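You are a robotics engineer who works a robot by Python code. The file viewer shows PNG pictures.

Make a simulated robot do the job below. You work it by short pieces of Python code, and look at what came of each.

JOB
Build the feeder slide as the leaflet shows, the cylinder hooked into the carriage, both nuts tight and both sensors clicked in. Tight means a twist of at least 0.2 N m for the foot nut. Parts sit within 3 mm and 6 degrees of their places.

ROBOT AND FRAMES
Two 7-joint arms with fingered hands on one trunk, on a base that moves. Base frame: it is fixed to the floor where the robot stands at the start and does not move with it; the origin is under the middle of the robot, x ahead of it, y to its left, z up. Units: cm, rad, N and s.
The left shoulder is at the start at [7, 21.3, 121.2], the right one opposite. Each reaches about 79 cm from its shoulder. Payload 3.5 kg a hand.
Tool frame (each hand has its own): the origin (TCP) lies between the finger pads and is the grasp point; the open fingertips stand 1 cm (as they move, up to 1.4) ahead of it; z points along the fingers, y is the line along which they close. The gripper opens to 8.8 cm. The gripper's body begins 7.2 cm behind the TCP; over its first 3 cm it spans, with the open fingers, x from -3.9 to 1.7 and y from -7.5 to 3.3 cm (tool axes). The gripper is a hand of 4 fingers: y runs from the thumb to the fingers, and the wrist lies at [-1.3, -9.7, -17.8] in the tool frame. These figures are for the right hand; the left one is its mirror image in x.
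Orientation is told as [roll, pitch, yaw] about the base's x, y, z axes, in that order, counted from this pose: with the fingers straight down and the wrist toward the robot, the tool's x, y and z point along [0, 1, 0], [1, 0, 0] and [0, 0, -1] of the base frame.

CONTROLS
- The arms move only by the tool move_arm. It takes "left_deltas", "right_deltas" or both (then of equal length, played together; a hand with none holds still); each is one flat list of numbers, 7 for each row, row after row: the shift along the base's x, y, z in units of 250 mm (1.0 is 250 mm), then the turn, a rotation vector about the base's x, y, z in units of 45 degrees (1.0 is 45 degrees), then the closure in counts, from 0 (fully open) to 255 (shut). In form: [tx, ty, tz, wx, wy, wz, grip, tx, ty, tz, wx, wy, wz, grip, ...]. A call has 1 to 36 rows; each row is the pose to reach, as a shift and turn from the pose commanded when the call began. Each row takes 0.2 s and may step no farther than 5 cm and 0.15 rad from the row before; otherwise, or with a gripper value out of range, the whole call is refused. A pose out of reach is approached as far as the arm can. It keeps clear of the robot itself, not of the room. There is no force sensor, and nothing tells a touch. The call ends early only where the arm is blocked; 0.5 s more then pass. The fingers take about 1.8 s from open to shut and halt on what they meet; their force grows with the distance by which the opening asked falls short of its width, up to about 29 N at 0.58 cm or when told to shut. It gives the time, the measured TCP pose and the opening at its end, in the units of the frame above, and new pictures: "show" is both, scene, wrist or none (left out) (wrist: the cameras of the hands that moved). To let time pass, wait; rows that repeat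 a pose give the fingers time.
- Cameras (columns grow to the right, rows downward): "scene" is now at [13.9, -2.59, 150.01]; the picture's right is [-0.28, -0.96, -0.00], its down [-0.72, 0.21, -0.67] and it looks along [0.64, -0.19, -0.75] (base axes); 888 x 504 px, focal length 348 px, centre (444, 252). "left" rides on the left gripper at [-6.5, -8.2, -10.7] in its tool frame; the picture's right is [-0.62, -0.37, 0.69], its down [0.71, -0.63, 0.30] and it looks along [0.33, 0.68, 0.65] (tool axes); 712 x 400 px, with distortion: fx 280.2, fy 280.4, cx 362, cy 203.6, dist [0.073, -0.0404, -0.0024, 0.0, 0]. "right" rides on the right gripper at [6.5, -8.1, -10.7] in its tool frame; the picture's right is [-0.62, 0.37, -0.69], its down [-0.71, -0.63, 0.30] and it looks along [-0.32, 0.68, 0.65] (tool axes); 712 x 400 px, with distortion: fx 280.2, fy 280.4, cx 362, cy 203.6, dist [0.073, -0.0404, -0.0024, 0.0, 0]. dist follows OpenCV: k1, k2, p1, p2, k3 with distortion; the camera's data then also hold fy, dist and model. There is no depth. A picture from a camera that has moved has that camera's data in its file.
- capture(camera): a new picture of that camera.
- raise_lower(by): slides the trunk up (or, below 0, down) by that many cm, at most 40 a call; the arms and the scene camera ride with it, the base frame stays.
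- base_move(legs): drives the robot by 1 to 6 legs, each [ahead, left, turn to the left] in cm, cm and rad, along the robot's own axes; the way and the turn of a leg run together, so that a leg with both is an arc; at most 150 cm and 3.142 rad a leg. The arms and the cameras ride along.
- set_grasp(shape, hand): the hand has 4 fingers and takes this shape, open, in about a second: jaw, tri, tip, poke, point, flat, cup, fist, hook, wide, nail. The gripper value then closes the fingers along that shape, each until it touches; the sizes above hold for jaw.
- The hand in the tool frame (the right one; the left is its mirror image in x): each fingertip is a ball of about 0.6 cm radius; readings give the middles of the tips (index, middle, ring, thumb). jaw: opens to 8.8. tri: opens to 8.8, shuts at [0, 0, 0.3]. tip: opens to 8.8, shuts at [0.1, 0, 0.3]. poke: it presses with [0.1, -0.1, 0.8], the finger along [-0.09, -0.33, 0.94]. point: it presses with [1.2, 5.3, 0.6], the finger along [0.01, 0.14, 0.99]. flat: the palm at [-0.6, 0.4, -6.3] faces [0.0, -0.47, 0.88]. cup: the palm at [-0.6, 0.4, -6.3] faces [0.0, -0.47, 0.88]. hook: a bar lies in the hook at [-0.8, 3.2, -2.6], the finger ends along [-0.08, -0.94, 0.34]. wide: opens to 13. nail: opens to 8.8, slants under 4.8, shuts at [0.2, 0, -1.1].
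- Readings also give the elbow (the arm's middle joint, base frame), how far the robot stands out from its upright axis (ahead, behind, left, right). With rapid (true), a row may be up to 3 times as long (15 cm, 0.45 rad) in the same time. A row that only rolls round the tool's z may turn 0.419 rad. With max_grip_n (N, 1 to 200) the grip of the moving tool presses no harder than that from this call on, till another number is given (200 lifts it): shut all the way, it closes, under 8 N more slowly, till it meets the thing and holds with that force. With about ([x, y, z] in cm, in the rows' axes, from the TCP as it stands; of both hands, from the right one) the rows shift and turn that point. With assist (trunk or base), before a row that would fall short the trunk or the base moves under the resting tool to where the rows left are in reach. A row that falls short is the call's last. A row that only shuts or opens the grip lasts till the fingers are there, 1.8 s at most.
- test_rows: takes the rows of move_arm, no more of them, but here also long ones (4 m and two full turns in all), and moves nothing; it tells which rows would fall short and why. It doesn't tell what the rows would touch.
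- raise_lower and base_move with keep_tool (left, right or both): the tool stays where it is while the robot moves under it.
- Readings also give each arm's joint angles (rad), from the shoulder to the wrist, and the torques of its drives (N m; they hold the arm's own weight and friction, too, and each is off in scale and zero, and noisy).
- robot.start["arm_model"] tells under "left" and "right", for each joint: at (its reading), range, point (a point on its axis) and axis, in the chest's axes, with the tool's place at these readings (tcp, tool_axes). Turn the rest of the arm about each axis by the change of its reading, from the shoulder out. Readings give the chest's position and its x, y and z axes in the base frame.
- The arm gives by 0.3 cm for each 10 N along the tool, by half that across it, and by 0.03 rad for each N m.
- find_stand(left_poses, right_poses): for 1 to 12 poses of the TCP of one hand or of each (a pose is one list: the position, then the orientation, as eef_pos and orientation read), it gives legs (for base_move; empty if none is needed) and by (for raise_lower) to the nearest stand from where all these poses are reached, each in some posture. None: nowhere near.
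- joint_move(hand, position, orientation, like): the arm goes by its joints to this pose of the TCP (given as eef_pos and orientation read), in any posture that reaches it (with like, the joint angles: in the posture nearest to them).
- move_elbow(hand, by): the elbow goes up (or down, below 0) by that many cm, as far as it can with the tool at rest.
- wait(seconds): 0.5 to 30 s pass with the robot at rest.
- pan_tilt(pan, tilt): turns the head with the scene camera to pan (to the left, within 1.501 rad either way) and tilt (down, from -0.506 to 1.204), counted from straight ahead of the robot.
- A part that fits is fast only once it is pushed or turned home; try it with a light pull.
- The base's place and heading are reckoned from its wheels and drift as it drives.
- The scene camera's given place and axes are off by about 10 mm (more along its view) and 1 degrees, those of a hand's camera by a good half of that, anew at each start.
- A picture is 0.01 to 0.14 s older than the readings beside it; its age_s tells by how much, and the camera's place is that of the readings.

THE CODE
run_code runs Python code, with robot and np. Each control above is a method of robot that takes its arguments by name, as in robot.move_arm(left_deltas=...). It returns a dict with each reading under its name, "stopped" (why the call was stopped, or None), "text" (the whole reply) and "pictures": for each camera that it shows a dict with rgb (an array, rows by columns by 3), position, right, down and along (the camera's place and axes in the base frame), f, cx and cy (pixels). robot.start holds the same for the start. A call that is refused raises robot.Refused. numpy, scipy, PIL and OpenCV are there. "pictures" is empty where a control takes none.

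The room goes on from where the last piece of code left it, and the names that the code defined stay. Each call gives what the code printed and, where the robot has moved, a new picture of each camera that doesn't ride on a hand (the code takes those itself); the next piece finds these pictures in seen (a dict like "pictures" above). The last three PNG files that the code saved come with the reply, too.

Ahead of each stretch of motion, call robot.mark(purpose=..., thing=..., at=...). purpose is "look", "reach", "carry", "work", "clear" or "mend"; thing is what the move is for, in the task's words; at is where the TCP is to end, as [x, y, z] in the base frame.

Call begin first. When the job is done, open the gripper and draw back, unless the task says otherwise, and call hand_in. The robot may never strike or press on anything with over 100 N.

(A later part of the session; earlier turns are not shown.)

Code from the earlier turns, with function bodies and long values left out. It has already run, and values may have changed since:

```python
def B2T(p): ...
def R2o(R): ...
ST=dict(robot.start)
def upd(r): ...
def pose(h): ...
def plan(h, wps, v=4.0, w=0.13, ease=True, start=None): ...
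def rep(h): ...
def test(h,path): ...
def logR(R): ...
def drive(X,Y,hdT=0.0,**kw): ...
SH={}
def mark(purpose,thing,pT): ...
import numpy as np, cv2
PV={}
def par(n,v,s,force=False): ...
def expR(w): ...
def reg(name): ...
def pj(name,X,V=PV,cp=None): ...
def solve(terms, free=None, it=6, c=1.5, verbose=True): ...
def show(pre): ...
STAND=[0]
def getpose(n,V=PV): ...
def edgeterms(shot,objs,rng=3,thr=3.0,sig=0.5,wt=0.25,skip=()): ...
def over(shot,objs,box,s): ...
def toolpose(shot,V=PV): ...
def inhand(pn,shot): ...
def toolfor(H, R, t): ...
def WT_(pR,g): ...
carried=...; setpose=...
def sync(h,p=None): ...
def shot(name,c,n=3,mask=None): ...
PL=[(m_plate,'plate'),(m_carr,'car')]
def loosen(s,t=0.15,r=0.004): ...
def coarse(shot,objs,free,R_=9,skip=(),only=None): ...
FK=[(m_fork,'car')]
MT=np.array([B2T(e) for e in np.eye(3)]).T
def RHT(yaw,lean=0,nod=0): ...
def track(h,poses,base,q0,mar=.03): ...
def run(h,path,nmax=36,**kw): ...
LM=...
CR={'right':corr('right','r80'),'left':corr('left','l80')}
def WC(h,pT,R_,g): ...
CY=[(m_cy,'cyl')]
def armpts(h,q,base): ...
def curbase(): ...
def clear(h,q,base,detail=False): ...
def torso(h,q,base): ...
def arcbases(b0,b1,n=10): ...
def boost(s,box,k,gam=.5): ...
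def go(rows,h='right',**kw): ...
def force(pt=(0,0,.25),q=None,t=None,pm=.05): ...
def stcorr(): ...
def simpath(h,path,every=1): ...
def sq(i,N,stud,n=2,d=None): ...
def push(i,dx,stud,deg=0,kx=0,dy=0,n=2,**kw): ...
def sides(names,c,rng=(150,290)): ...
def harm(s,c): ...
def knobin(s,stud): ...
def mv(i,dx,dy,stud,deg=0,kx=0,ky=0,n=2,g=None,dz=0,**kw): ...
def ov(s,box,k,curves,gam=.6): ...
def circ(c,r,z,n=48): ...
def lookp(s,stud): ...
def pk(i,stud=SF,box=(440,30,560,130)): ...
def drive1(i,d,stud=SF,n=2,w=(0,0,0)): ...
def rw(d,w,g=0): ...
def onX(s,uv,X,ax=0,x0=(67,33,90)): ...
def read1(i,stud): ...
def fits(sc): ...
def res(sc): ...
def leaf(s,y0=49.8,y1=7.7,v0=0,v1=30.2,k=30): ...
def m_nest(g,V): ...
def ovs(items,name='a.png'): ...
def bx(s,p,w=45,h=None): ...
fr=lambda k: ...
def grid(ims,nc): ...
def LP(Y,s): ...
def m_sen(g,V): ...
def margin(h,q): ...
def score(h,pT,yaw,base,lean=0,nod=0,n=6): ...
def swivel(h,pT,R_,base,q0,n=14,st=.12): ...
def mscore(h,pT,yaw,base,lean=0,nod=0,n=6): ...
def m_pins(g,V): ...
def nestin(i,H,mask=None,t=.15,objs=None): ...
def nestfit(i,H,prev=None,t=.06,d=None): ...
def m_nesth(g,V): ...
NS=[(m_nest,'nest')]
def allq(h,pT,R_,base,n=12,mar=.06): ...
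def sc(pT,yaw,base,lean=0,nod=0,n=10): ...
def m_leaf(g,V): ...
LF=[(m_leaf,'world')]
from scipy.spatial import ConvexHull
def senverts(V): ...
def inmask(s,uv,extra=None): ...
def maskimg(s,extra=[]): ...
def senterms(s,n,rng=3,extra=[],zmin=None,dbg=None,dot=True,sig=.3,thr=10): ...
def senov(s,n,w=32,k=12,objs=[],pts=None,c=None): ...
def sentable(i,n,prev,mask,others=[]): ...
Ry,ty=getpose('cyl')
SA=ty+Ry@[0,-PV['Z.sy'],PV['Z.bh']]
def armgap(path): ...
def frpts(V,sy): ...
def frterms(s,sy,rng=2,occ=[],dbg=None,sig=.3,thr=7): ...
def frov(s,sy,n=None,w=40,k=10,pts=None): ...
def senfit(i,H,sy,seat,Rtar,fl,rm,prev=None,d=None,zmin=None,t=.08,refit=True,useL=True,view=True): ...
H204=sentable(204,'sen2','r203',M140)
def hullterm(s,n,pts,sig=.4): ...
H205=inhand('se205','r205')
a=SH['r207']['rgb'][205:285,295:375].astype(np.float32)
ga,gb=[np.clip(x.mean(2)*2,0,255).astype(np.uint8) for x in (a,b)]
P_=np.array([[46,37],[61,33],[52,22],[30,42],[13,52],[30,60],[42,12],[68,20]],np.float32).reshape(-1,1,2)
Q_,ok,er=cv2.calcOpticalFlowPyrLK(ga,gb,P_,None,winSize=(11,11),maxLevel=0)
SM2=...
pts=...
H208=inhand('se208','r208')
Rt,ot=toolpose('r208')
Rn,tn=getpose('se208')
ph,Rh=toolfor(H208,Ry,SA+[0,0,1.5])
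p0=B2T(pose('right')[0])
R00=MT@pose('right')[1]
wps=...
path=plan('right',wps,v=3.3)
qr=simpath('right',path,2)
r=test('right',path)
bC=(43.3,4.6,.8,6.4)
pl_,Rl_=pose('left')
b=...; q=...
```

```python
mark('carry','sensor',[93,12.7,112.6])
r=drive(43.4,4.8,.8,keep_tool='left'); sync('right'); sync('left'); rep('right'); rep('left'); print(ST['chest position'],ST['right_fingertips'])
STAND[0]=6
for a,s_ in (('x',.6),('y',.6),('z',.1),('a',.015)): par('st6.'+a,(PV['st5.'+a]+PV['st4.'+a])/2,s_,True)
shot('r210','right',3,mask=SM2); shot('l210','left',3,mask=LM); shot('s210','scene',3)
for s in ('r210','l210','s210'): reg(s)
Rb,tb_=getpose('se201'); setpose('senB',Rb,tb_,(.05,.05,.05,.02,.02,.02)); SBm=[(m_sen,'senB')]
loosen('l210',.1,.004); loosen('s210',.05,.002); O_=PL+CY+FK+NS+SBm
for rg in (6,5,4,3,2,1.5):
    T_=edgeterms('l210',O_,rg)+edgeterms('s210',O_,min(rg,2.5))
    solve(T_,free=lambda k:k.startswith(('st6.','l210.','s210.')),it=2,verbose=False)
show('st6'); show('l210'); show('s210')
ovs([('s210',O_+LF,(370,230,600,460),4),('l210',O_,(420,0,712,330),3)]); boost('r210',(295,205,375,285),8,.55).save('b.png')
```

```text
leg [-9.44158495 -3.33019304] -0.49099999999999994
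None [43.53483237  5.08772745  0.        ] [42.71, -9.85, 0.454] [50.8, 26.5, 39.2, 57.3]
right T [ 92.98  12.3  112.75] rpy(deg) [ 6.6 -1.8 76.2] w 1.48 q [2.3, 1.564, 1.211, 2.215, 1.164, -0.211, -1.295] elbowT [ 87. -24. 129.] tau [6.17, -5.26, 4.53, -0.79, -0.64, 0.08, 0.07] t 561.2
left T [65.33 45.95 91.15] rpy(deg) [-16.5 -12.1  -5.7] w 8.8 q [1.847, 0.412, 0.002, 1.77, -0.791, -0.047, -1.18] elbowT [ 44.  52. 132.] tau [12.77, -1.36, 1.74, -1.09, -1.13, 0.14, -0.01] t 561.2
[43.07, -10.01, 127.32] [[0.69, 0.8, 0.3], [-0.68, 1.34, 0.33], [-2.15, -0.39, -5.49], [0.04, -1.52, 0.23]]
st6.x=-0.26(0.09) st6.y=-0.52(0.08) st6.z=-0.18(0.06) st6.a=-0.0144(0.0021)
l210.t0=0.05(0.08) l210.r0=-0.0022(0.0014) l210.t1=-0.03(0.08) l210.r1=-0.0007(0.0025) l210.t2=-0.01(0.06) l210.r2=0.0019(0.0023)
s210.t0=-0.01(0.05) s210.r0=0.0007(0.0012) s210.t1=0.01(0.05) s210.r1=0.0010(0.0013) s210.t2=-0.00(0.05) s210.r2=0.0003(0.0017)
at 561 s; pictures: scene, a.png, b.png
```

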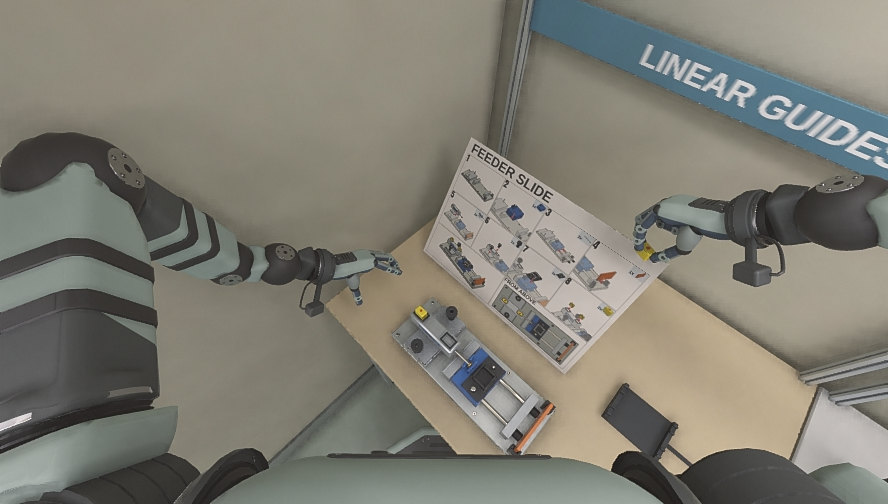

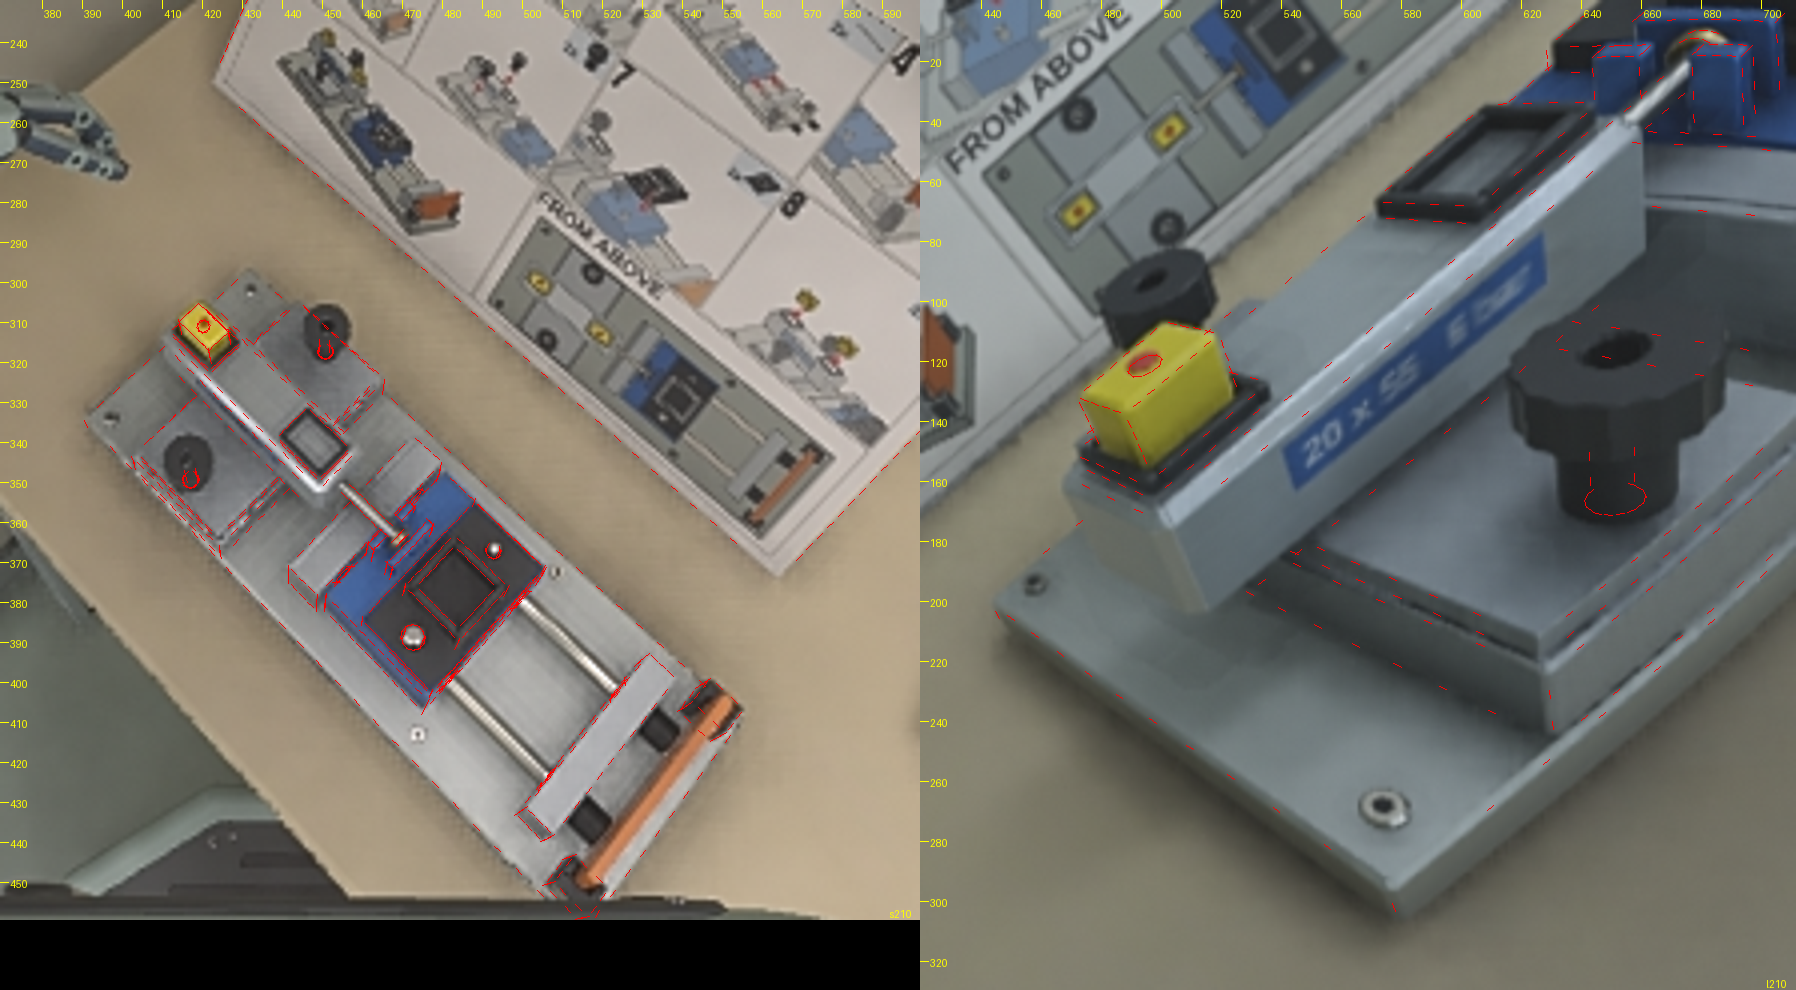

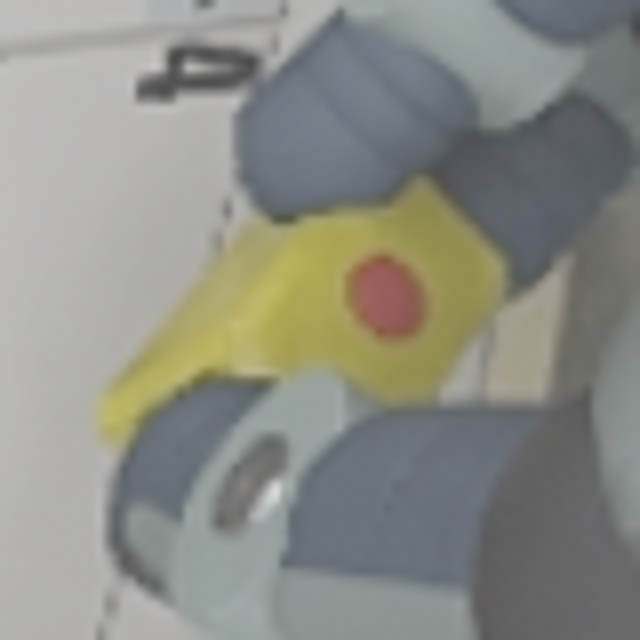

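```python
carried('se210',H208,'r210',(.1,.1,.08,.05,.05,.08))
for rg in (2,1.5,1.5): solve(senterms('r210','se210',rg),free=lambda k:k.startswith('se210.'),it=3,verbose=False)
H210=inhand('se210','r210'); print(H210[1].round(2),np.degrees(logR(H210[0]@H208[0].T)).round(1)); D=[]; senterms('r210','se210',1.5,dbg=D); senov('r210','se210',40,10,pts=D).save('b.png')
CR['right']=stcorr(); ph,Rh=toolfor(H210,Ry,SA+[0,0,1.3]); print(ph,np.degrees(R2o(Rh)))
wps=[WC('right',[86.5,17.5,109],RHT(81,7,-2),255),WC('right',[77,24,101.5],RHT(89,7,-2),255),WC('right',[70,27,95.5],RHT(94,7,-2),255),WC('right',ph,Rh,255)]
path=plan('right',wps,v=3.3); print(len(path)); qr=simpath('right',path,2); print(armgap(path)); r=test('right',path)
assert 'every row is in reach' in r['text']
mark('carry','sensor',ph); run('right',path); print(ST['right_fingertips'])
shot('r211','right',3,mask=SM2); shot('l211','left',3,mask=LM); reg('r211'); reg('l211')
carried('se211',H210,'r211',(.1,.1,.1,.04,.04,.04))
grid([senov('r211','se211',110,4,PL+CY+FK+NS+SBm),over('l211',CY+[(m_sen,'se211')],(520,0,680,160),5)],2).save('a.png')
```

```text
[-0.32 -0.04  1.64] [-0.   0.3  1.1]
[67.80444008 27.56576333 92.47591162] [ 7.01671042 -2.85140069 95.91884898]
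13
0 [ 91.8  13.5 112.2] [ 2.27  1.52  1.18  2.23  1.1  -0.18 -1.26] 0.0 [ 87. -23. 129.] {'panel': (4.1, 7), 'wedge': (7.9, 7), 'wall': (19.9, 5)} 21.6
2 [ 87.6  17.5 109.8] [ 2.18  1.39  1.12  2.32  0.93 -0.06 -1.16] 0.0 [ 89. -20. 131.] {'panel': (5.3, 7), 'wedge': (6.5, 7), 'wall': (23.0, 0)} 18.4
4 [ 83.3  20.9 106.7] [ 2.07  1.23  1.08  2.37  0.78  0.1  -1.1 ] 0.0 [ 91. -16. 132.] {'panel': (7.6, 7), 'wedge': (8.1, 7), 'wall': (21.0, 0)} 15.5
6 [ 78.9  23.7 103.2] [ 1.93  1.04  1.05  2.38  0.65  0.27 -1.08] 0.0 [ 93. -10. 132.] {'panel': (9.8, 7), 'wedge': (11.7, 5), 'wall': (19.4, 0)} 13.0
8 [74.4 26.  99.5] [ 1.78  0.85  1.04  2.36  0.54  0.43 -1.08] 0.0 [ 93.  -4. 131.] {'panel': (12.0, 7), 'wedge': (15.1, 4), 'wall': (18.7, 0)} 10.7
10 [69.9 27.6 95.4] [ 1.63  0.67  1.03  2.3   0.45  0.57 -1.14] 0.0 [ 93.   1. 127.] {'panel': (13.6, 1), 'wedge': (16.6, 1), 'wall': (19.1, 0)} 8.8
12 [67.9 28.1 92.7] [ 1.52  0.62  1.01  2.25  0.35  0.62 -1.26] 0.0 [ 92.   3. 125.] {'panel': (11.5, 1), 'wedge': (14.7, 1), 'wall': (19.5, 0)} 7.8
[31.6, 31.6, 31.6, 29.8, 26.7, 23.7, 20.7, 17.9, 15.4, 13.3, 11.7, 10.9, 10.7]
every row is in reach
right fingertips at the last pose, as now bent (base frame): [[72.9, 4.6, 92.4], [74.3, 4.9, 92.3], [75.9, 2.4, 97.8], [73.0, 2.2, 92.3]]
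right T [67.84 28.06 92.59] rpy(deg) [ 7.  -2.8 96.5] w 1.48 q [1.499, 0.625, 1.014, 2.26, 0.342, 0.644, -1.279] elbowT [ 92.   2. 124.] tau [10.18, 0.13, 3.74, 2.93, -0.75, 0.06, -0.03] t 564.9
[[0.69, 0.8, 0.3], [-0.68, 1.34, 0.33], [-2.15, -0.39, -5.49], [0.04, -1.52, 0.23]]
at 565 s; pictures: scene, b.png, a.png
```

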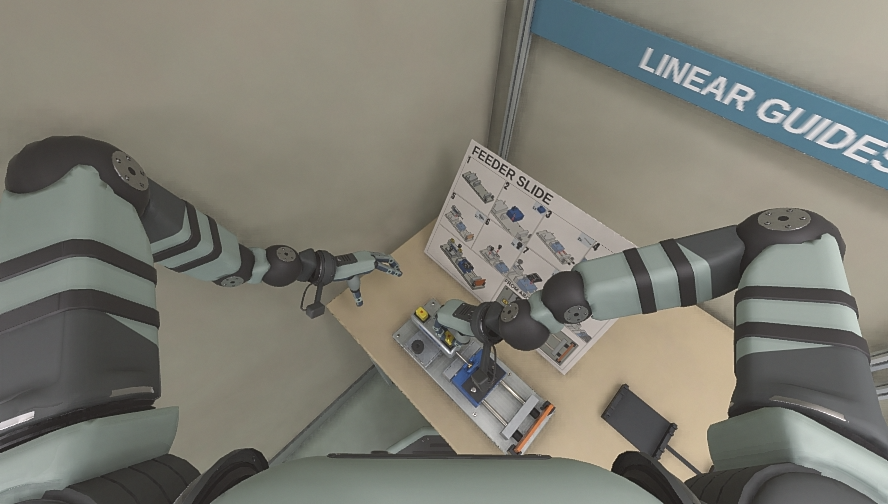

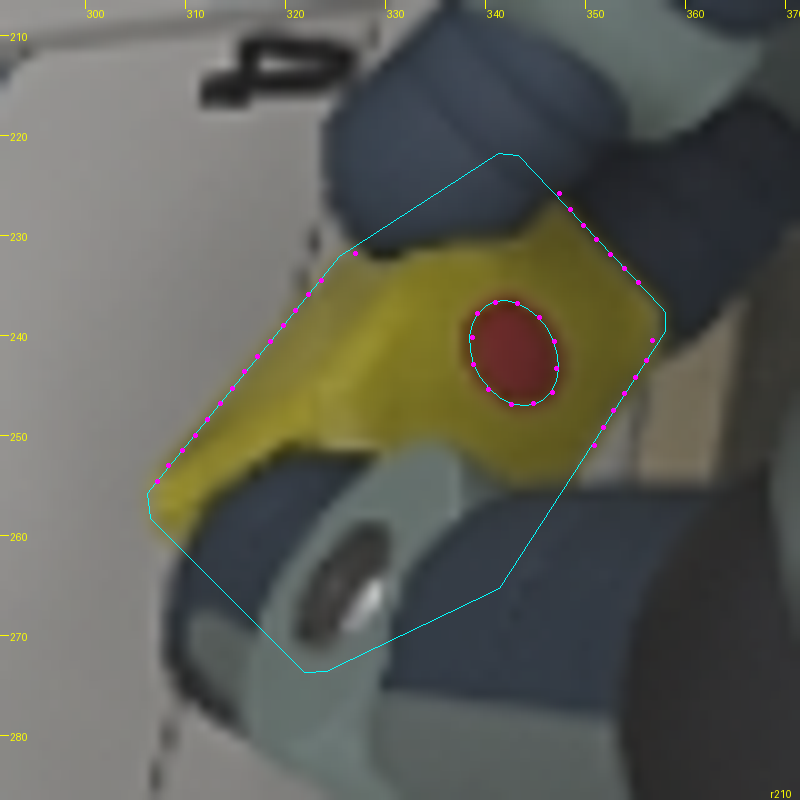

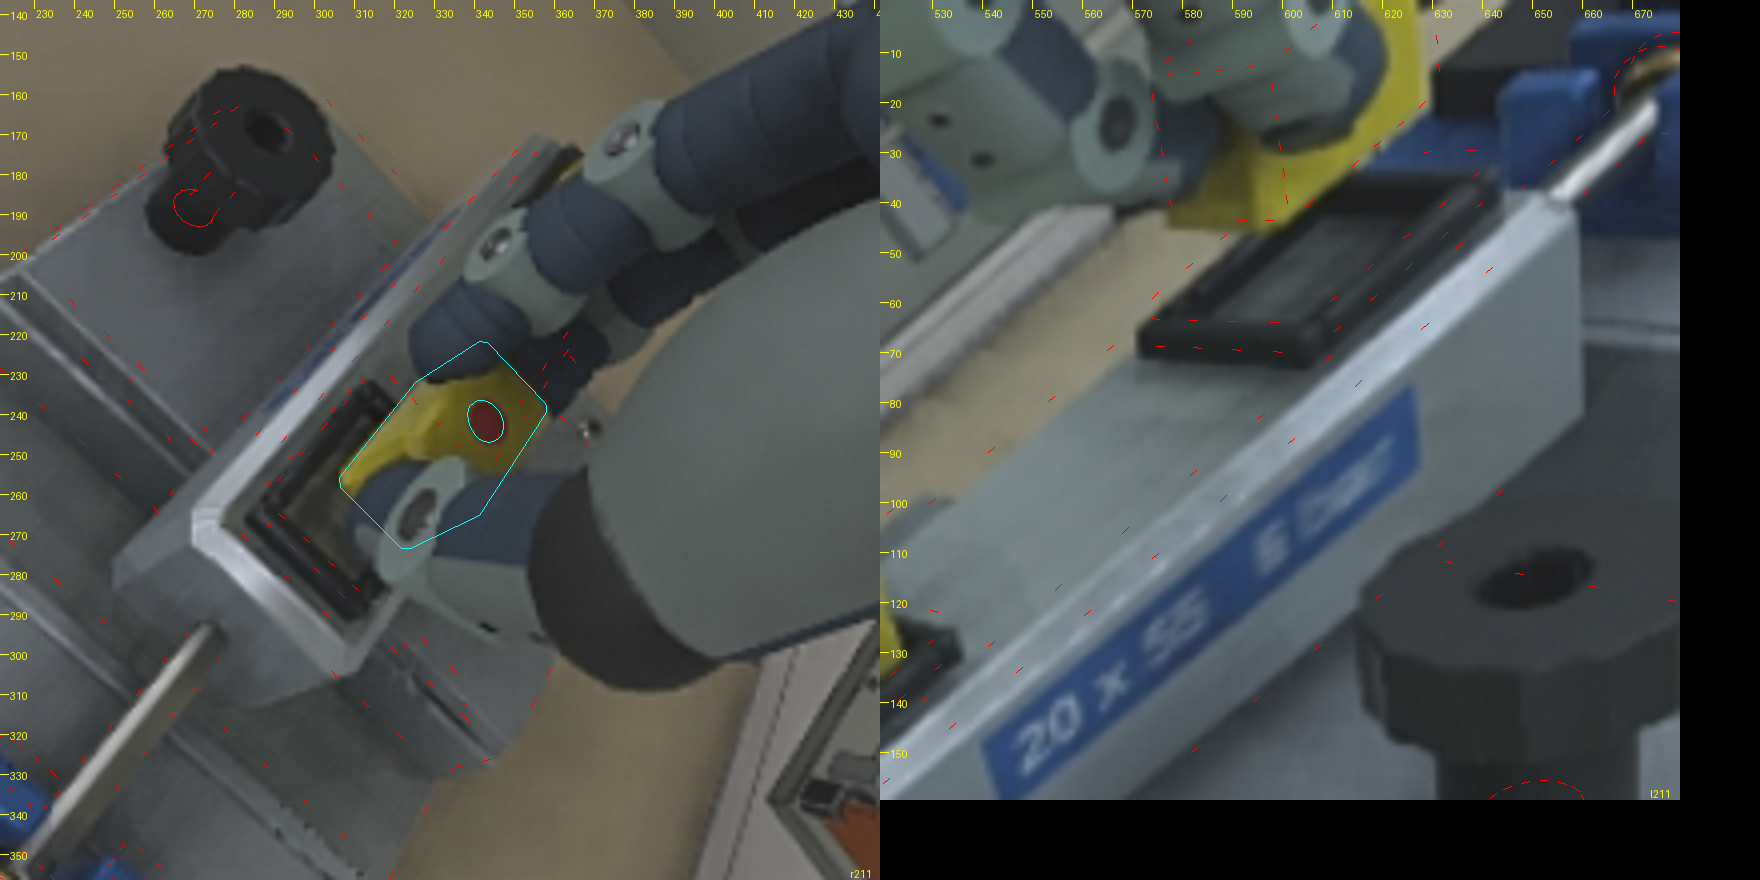

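```python
def heavy(T,w):
    for t in T: t.w=w
    return T
def senfit2(i,H,fl,prev=None,d=None,zmin=None,t=.08,rot=.04,useL=True,rm=None):
    r_,l_,n_=f'r{i}',f'l{i}',f'se{i}'; rm=SM2 if rm is None else rm
    if r_ not in SH: shot(r_,'right',3); shot(l_,'left',3)
    SH[r_]['mask']=rm; SH[l_]['mask']=LM+fl; W=PL+CY+FK+NS+SBm
    loosen(r_,.3,.006); loosen(l_,.2,.005)
    if prev:
        for s,p in ((r_,f'r{prev}'),(l_,f'l{prev}')):
            if s==r_ and d is None: continue
            for k in range(3): PV[f'{s}.t{k}']=PV[f'{p}.t{k}']; PV[f'{s}.r{k}']=PV[f'{p}.r{k}']
            Rp,op=toolpose(p); Rt,ot=toolpose(s); w=logR(Rp@Rt.T); dd=(d if s==r_ else np.zeros(3))
            for k in range(3):
                PV[f'{s}.t{k}']+=(op+dd-ot)[k]
                if s==l_ or np.linalg.norm(w)<.012: PV[f'{s}.r{k}']+=w[k]
    for s in (r_,l_):
        carried(n_,H,r_,(t,t,t,rot,rot,rot))
        fr_=lambda k:k.startswith(s+'.'); R_,t_=getpose(n_); u=pj(s,senverts(PV)@R_.T+t_); m0=SH[s]['mask']; SH[s]['mask']=m0+[[tuple(x) for x in u[ConvexHull(u).vertices].round().astype(int).tolist()]]
        coarse(s,W,fr_,R_=6)
        for rg in (3,2,1.5,1.5): solve(edgeterms(s,W,rg)+frterms(s,1,rg,['senB'])+heavy(frterms(s,-1,rg),1.2),free=fr_,it=2,verbose=False)
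        SH[s]['mask']=m0
    carried(n_,H,r_,(t,t,t,rot,rot,rot)); shots=[r_,l_] if useL else [r_]
    for rg in (3,2,1.5,1.5): solve(sum([senterms(s,n_,rg if s==l_ else min(rg,2),zmin=zmin) for s in shots],[]),free=lambda k:k.startswith(n_+'.'),it=2,verbose=False)
    Rn,tn=getpose(n_); H2=inhand(n_,r_)
    print('in hand',H2[1].round(3),np.degrees(logR(H2[0]@H[0].T)).round(1),'| sensor-seat',(Ry.T@(tn-SA)).round(3),'top',(Ry.T@(tn+Rn[:,2]*1.7-SA)-[0,0,1.7]).round(3),'rot',np.degrees(logR(Rn@Ry.T)).round(1),'tcp',(toolpose(r_)[1]-SA).round(3))
    ims=[]
    for s in (r_,l_): D=[]; senterms(s,n_,1.5,dbg=D,zmin=zmin); frterms(s,-1,1.5,[n_],dbg=D); ims.append(frov(s,-1,n_,48,10,D))
    grid(ims,2).save('a.png'); return H2
FL211=[[(500,0),(621,0),(622,12),(618,22),(612,29),(600,31),(592,26),(588,28),(584,38),(575,42),(545,46),(500,60)]]
H211=senfit2(211,H210,FL211,prev=210)
```

```text
in hand [-0.346 -0.002  1.752] [1.3 1.8 3.9] | sensor-seat [-0.081  0.178  1.59 ] top [-0.056  0.265  1.588] rot [-3.   0.7 -3.7] tcp [-0.233  0.109  3.368]
at 565 s; pictures: a.png
```

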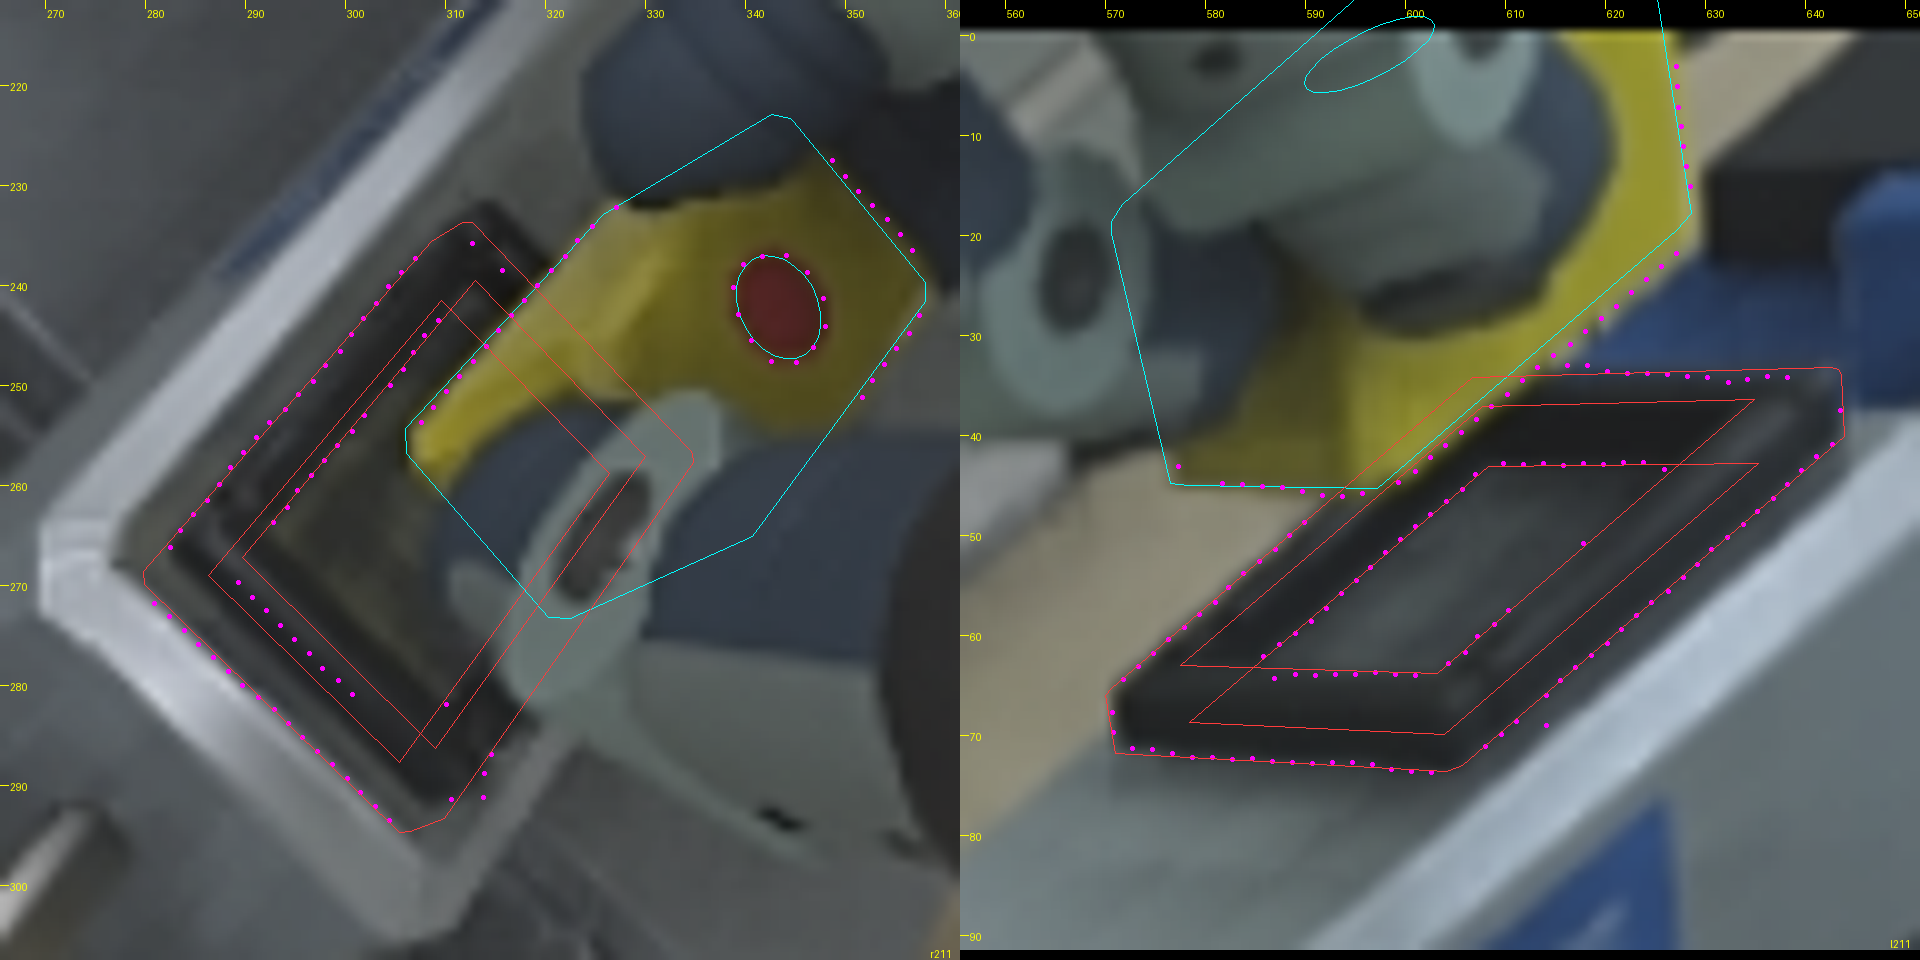

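```python
def multireg(s,W,n_,steps=(-.2,0,.2),sy=-1):
    R_,t_=getpose(n_); u=pj(s,senverts(PV)@R_.T+t_); m0=SH[s]['mask']; SH[s]['mask']=m0+[[tuple(x) for x in u[ConvexHull(u).vertices].round().astype(int).tolist()]]
    ks=[f'{s}.{a}{k}' for a in 'tr' for k in range(3)]; v0=[PV[k] for k in ks]; fr_=lambda k:k.startswith(s+'.'); out=[]
    for dx in steps:
        for dy in steps:
            for k,v in zip(ks,v0): PV[k]=v
            PV[s+'.t0']+=dx; PV[s+'.t1']+=dy
            for rg in (2.5,1.5,1.5): solve(edgeterms(s,W,rg)+heavy(frterms(s,sy,rg),.8),free=fr_,it=1,verbose=False)
            r=np.concatenate([t(PV) for t in edgeterms(s,W,1.5)]); rf=np.concatenate([t(PV) for t in frterms(s,sy,1.5)] or [np.zeros(0)])
            out.append((float((np.abs(r)<1).sum()+3*(np.abs(rf)<1.5).sum()),[PV[k] for k in ks]))
    out.sort(key=lambda x:-x[0]); print([(o[0],np.round(o[1][:3],2).tolist()) for o in out[:5]])
    for k,v in zip(ks,out[0][1]): PV[k]=v
    SH[s]['mask']=m0
W=PL+CY+FK+NS+SBm
multireg('r211',W,'se211'); show('r211')
carried('se211',H210,'r211',(.08,.08,.08,.04,.04,.04))
D=[]; frterms('r211',-1,1.5,['se211'],dbg=D)
grid([over('r211',W,(60,100,400,400),3),frov('r211',-1,'se211',45,10,D)],2).save('a.png') if False else ovs([('r211',W,(60,100,400,400),3)]); frov('r211',-1,'se211',45,10,D).save('b.png')
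```

```text
[(325.0, [-0.09, 0.13, 0.2]), (252.0, [-0.17, 0.24, 0.43]), (249.0, [-0.07, 0.48, 0.13]), (215.0, [0.19, 0.06, 0.35]), (191.0, [0.16, 0.23, 0.51])]
r211.t0=-0.09(0.01) r211.r0=-0.0041(0.0029) r211.t1=0.13(0.02) r211.r1=-0.0068(0.0040) r211.t2=0.20(0.03) r211.r2=0.0060(0.0020)
at 565 s; pictures: a.png, b.png
```

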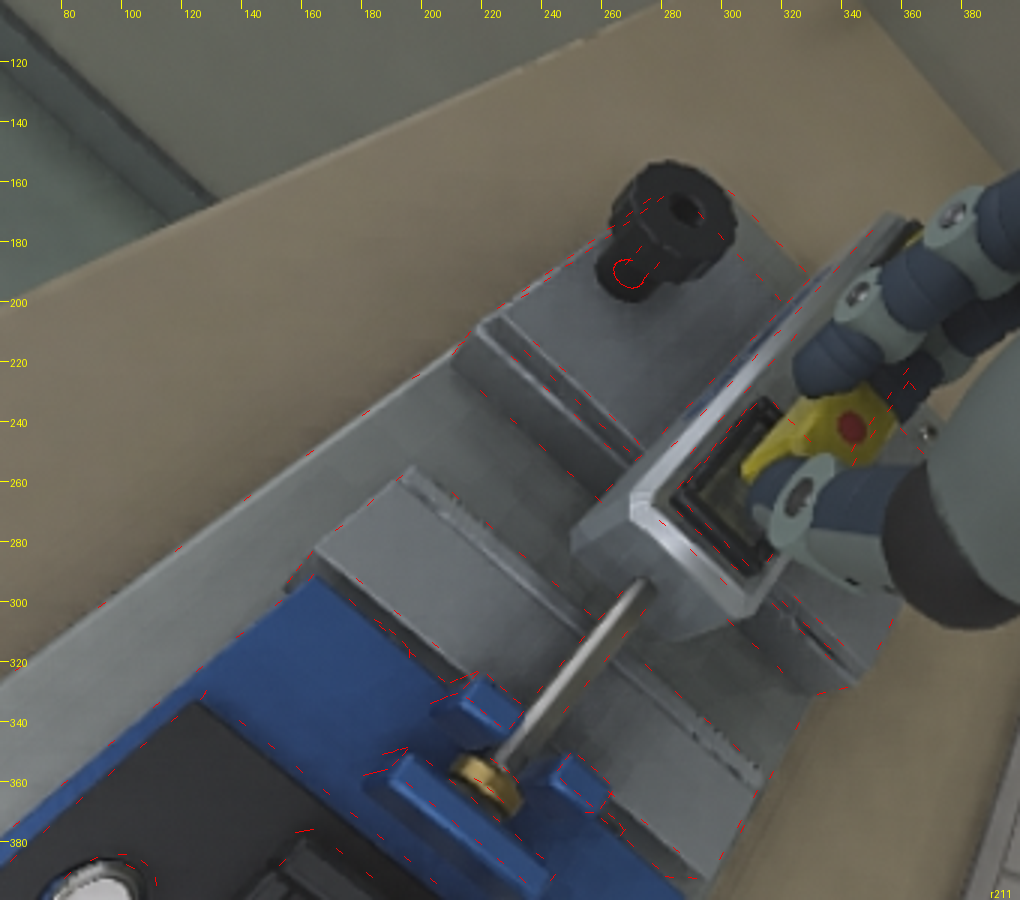

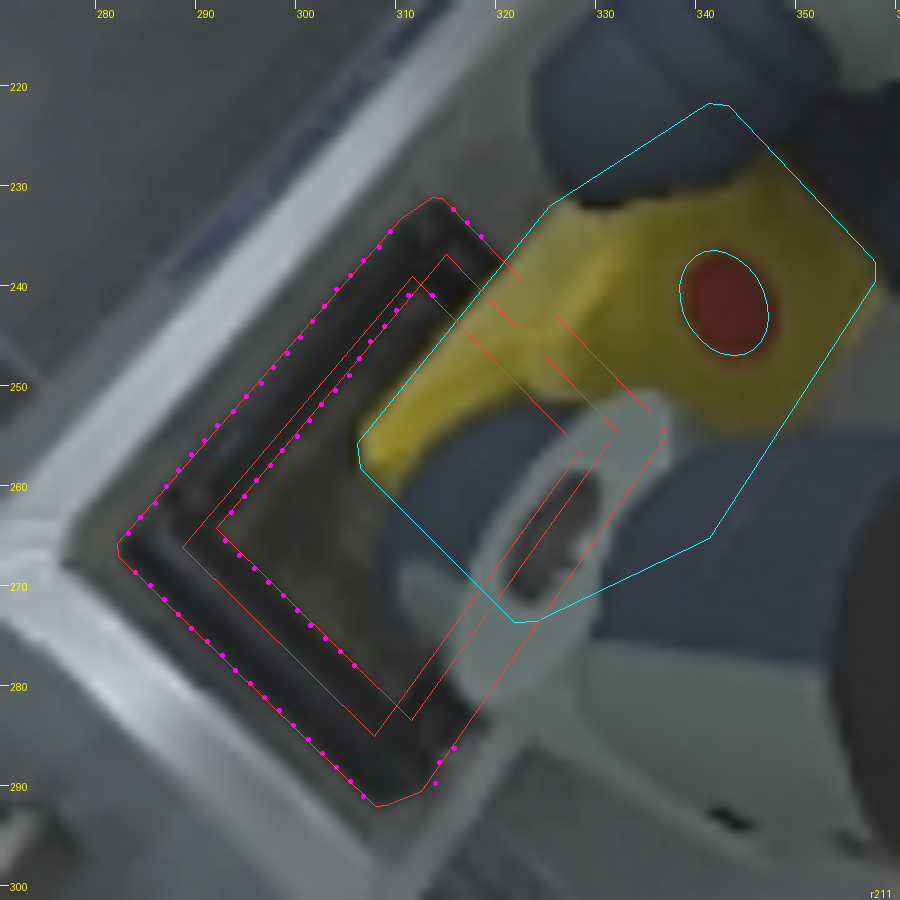

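```python
def senonly(i,H,zmin=None,t=.08,rot=.04,useL=True):
    r_,l_,n_=f'r{i}',f'l{i}',f'se{i}'
    carried(n_,H,r_,(t,t,t,rot,rot,rot)); shots=[r_,l_] if useL else [r_]
    for rg in (3,2,1.5,1.5): solve(sum([senterms(s,n_,rg if s==l_ else min(rg,2),zmin=zmin) for s in shots],[]),free=lambda k:k.startswith(n_+'.'),it=2,verbose=False)
    Rn,tn=getpose(n_); H2=inhand(n_,r_)
    print('in hand',H2[1].round(3),np.degrees(logR(H2[0]@H[0].T)).round(1),'| sensor-seat',(Ry.T@(tn-SA)).round(3),'top',(Ry.T@(tn+Rn[:,2]*1.7-SA)-[0,0,1.7]).round(3),'rot',np.degrees(logR(Rn@Ry.T)).round(1),'tcp',(toolpose(r_)[1]-SA).round(3))
    ims=[]
    for s in (r_,l_): D=[]; senterms(s,n_,1.5,dbg=D,zmin=zmin); frterms(s,-1,1.5,[n_],dbg=D); ims.append(frov(s,-1,n_,48,10,D))
    grid(ims,2).save('a.png'); return H2
senonly(211,H210,useL=False); H211=senonly(211,H210)
```

```text
in hand [-0.31  -0.048  1.608] [-0.5  1.2  1.9] | sensor-seat [-0.043  0.021  1.52 ] top [-0.019  0.027  1.52 ] rot [-0.2  0.8 -1.8] tcp [-0.162 -0.015  3.154]
in hand [-0.342  0.024  1.684] [-1.2  1.2  2.1] | sensor-seat [-0.027  0.098  1.444] top [0.001 0.085 1.444] rot [ 0.4  0.9 -2.2] tcp [-0.162 -0.015  3.154]
at 565 s; pictures: a.png
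```

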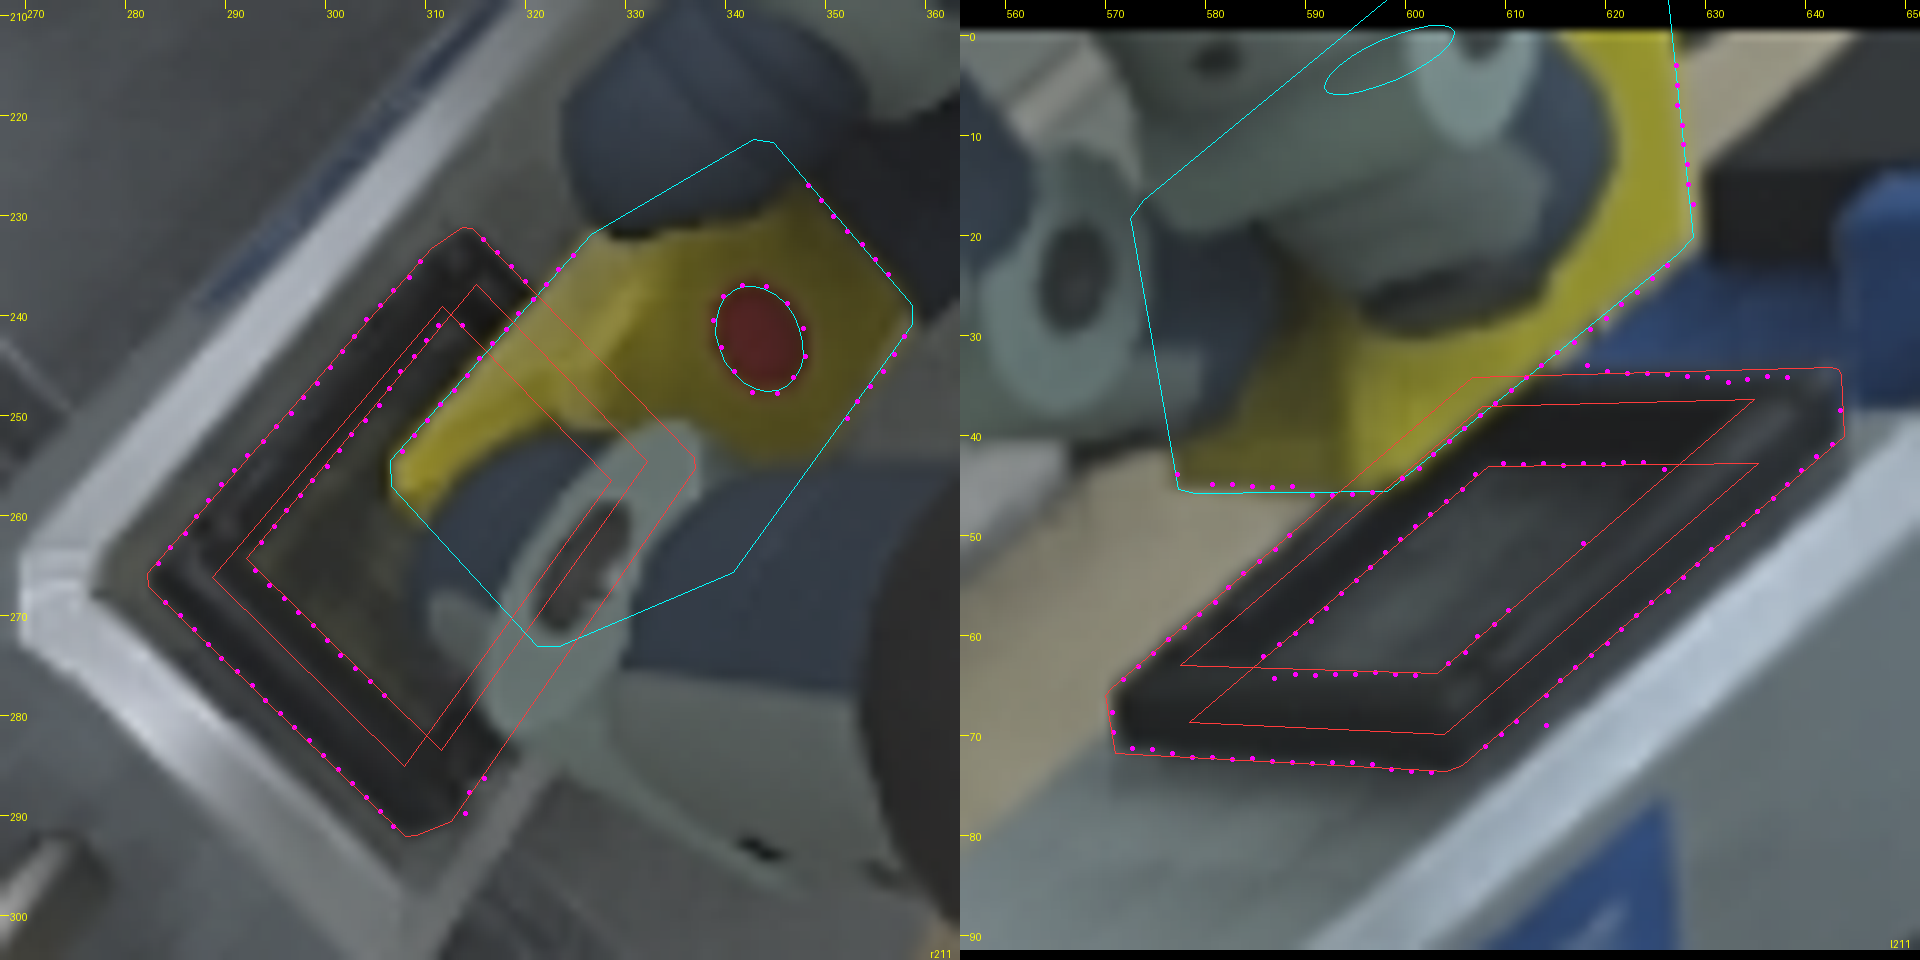

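```python
tg=toolfor(H211,Ry,SA+[0,0,.62]); Rt,ot=toolpose('r211'); d=tg[0]-ot; w=logR(tg[1]@Rt.T)*[.5,.7,.95]; d=d; print(d,np.degrees(w))
Rn,tn=getpose('se211'); d=(SA+[0,0,.62])-expR(w)@(tn-ot)-ot
mark('carry','sensor',ot+d); go(rw(d*[.8,.8,.4],w*.7,255)+rw(d,w,255))
def regpair(i,prev,H,d,fl,rm=None):
    r_,l_,n_=f'r{i}',f'l{i}',f'se{i}'
    if r_ not in SH: shot(r_,'right',3); shot(l_,'left',3)
    SH[r_]['mask']=SM2 if rm is None else rm; SH[l_]['mask']=LM+fl; W=PL+CY+FK+NS+SBm
    loosen(r_,.3,.006); loosen(l_,.2,.005)
    for s,p in ((r_,f'r{prev}'),(l_,f'l{prev}')):
        for k in range(3): PV[f'{s}.t{k}']=PV[f'{p}.t{k}']; PV[f'{s}.r{k}']=PV[f'{p}.r{k}']
        Rp,op=toolpose(p); Rt,ot=toolpose(s); w=logR(Rp@Rt.T); dd=(d if s==r_ else np.zeros(3))
        for k in range(3):
            PV[f'{s}.t{k}']+=(op+dd-ot)[k]
            if s==l_ or np.linalg.norm(w)<.012: PV[f'{s}.r{k}']+=w[k]
    carried(n_,H,r_); multireg(r_,W,n_,(-.13,0,.13)); carried(n_,H,r_); multireg(l_,W,n_,(-.08,.08))
FL212=[[(x+3,y+12) if y>0 else (x+3,0) for x,y in FL211[0]]]
regpair(212,211,H211,d,FL212); H212=senonly(212,H211); w0=force(pt=(0,0,1.6))
```

```text
[ 0.0021153  -0.08961    -0.82567969] [-0.21382717 -0.65460738  2.05040696]
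right T [67.9 28.  91.8] rpy(deg) [ 6.2 -2.6 98.7] w 1.4 q [1.485, 0.618, 1.0, 2.238, 0.318, 0.623, -1.339] elbowT [ 92.   2. 124.] tau [10.27, -0.62, 3.89, 3.01, -0.71, 0.1, 0.0] t 566.4
[(242.0, [-0.04, 0.09, 0.14]), (196.0, [-0.1, 0.15, 0.38]), (167.0, [-0.07, -0.07, 0.29]), (156.0, [-0.14, 0.09, 0.13]), (145.0, [-0.21, 0.14, 0.42])]
[(303.0, [-0.18, 0.02, 0.25]), (287.0, [-0.09, -0.08, 0.11]), (269.0, [0.08, -0.12, 0.03]), (265.0, [0.08, -0.05, 0.11])]
in hand [-0.363 -0.023  1.591] [ 1.1 -1.3  5.9] | sensor-seat [0.05  0.013 0.627] top [0.03  0.042 0.626] rot [-0.9 -0.7 -5.8] tcp [-0.128 -0.065  2.247]
dtau [-0.29 -0.15 -0.65  1.07 -0.05  0.04 -0.04] wrench [ 0.33  0.03  0.61 -0.05 -0.01 -0.03] sd [0.46 1.28 1.97 0.1  0.05 0.05]
at 566 s; pictures: scene, a.png
```

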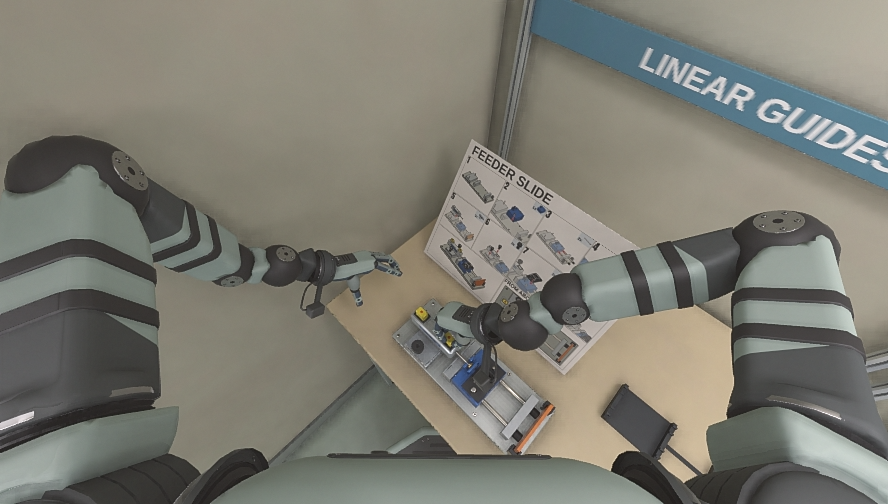

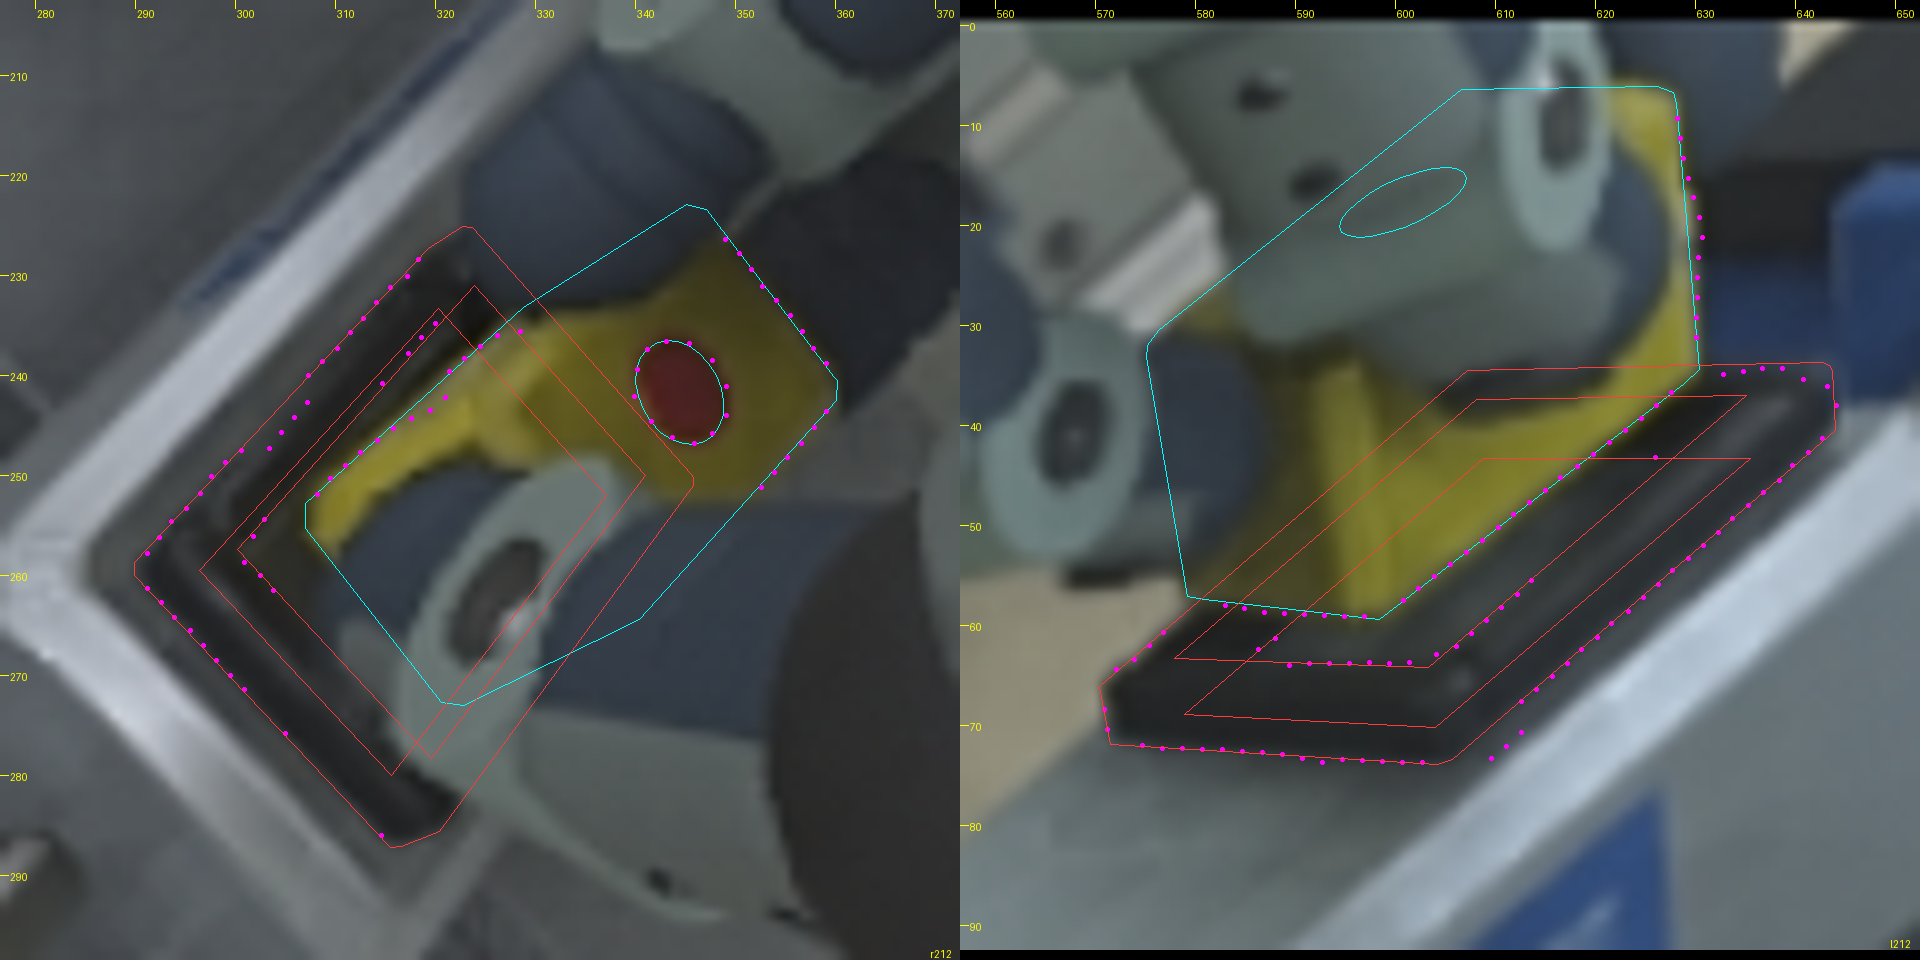

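```python
SM3=[[(304,272),(308,259),(314,252),(322,248),(338,247),(341,252),(370,250),(370,235),(712,100),(712,400),(400,305),(345,297),(314,283)],[(322,218),(340,190),(400,140),(712,100),(440,220),(376,228),(358,215),(348,224),(343,233),(328,235)]]
shot('r213','right',3); shot('l213','left',3); print(ST['time'],ST['right_fingertips'],ST['right_gripper_width'])
FL213=[[(500,0),(622,0),(622,12),(628,20),(627,31),(620,39),(604,41),(597,33),(588,33),(588,46),(582,55),(565,58),(548,56),(500,70)]]
regpair(213,212,H212,np.zeros(3),FL213,SM3); H213=senonly(213,H212,rot=.06); print(ST['time'])
```

```text
566.4 [[0.75, 0.58, 0.17], [-0.81, 1.37, 0.35], [-2.15, -0.39, -5.49], [0.19, -1.42, 0.23]] 1.4
[(259.0, [-0.02, 0.12, 0.08]), (216.0, [-0.06, 0.02, 0.24]), (206.0, [-0.07, 0.25, 0.25]), (163.0, [0.05, 0.13, 0.07]), (144.0, [-0.13, 0.13, 0.06])]
[(314.0, [-0.15, -0.03, 0.17]), (309.0, [-0.19, 0.04, 0.26]), (229.0, [-0.01, -0.0, 0.19]), (224.0, [0.04, -0.09, 0.06])]
in hand [-0.344 -0.069  1.541] [ 0.5 -0.2 -0. ] | sensor-seat [ 0.054 -0.002  0.619] top [0.03  0.036 0.618] rot [-1.3 -0.9 -5.8] tcp [-0.114 -0.034  2.19 ]
566.4
at 566 s; pictures: a.png
```

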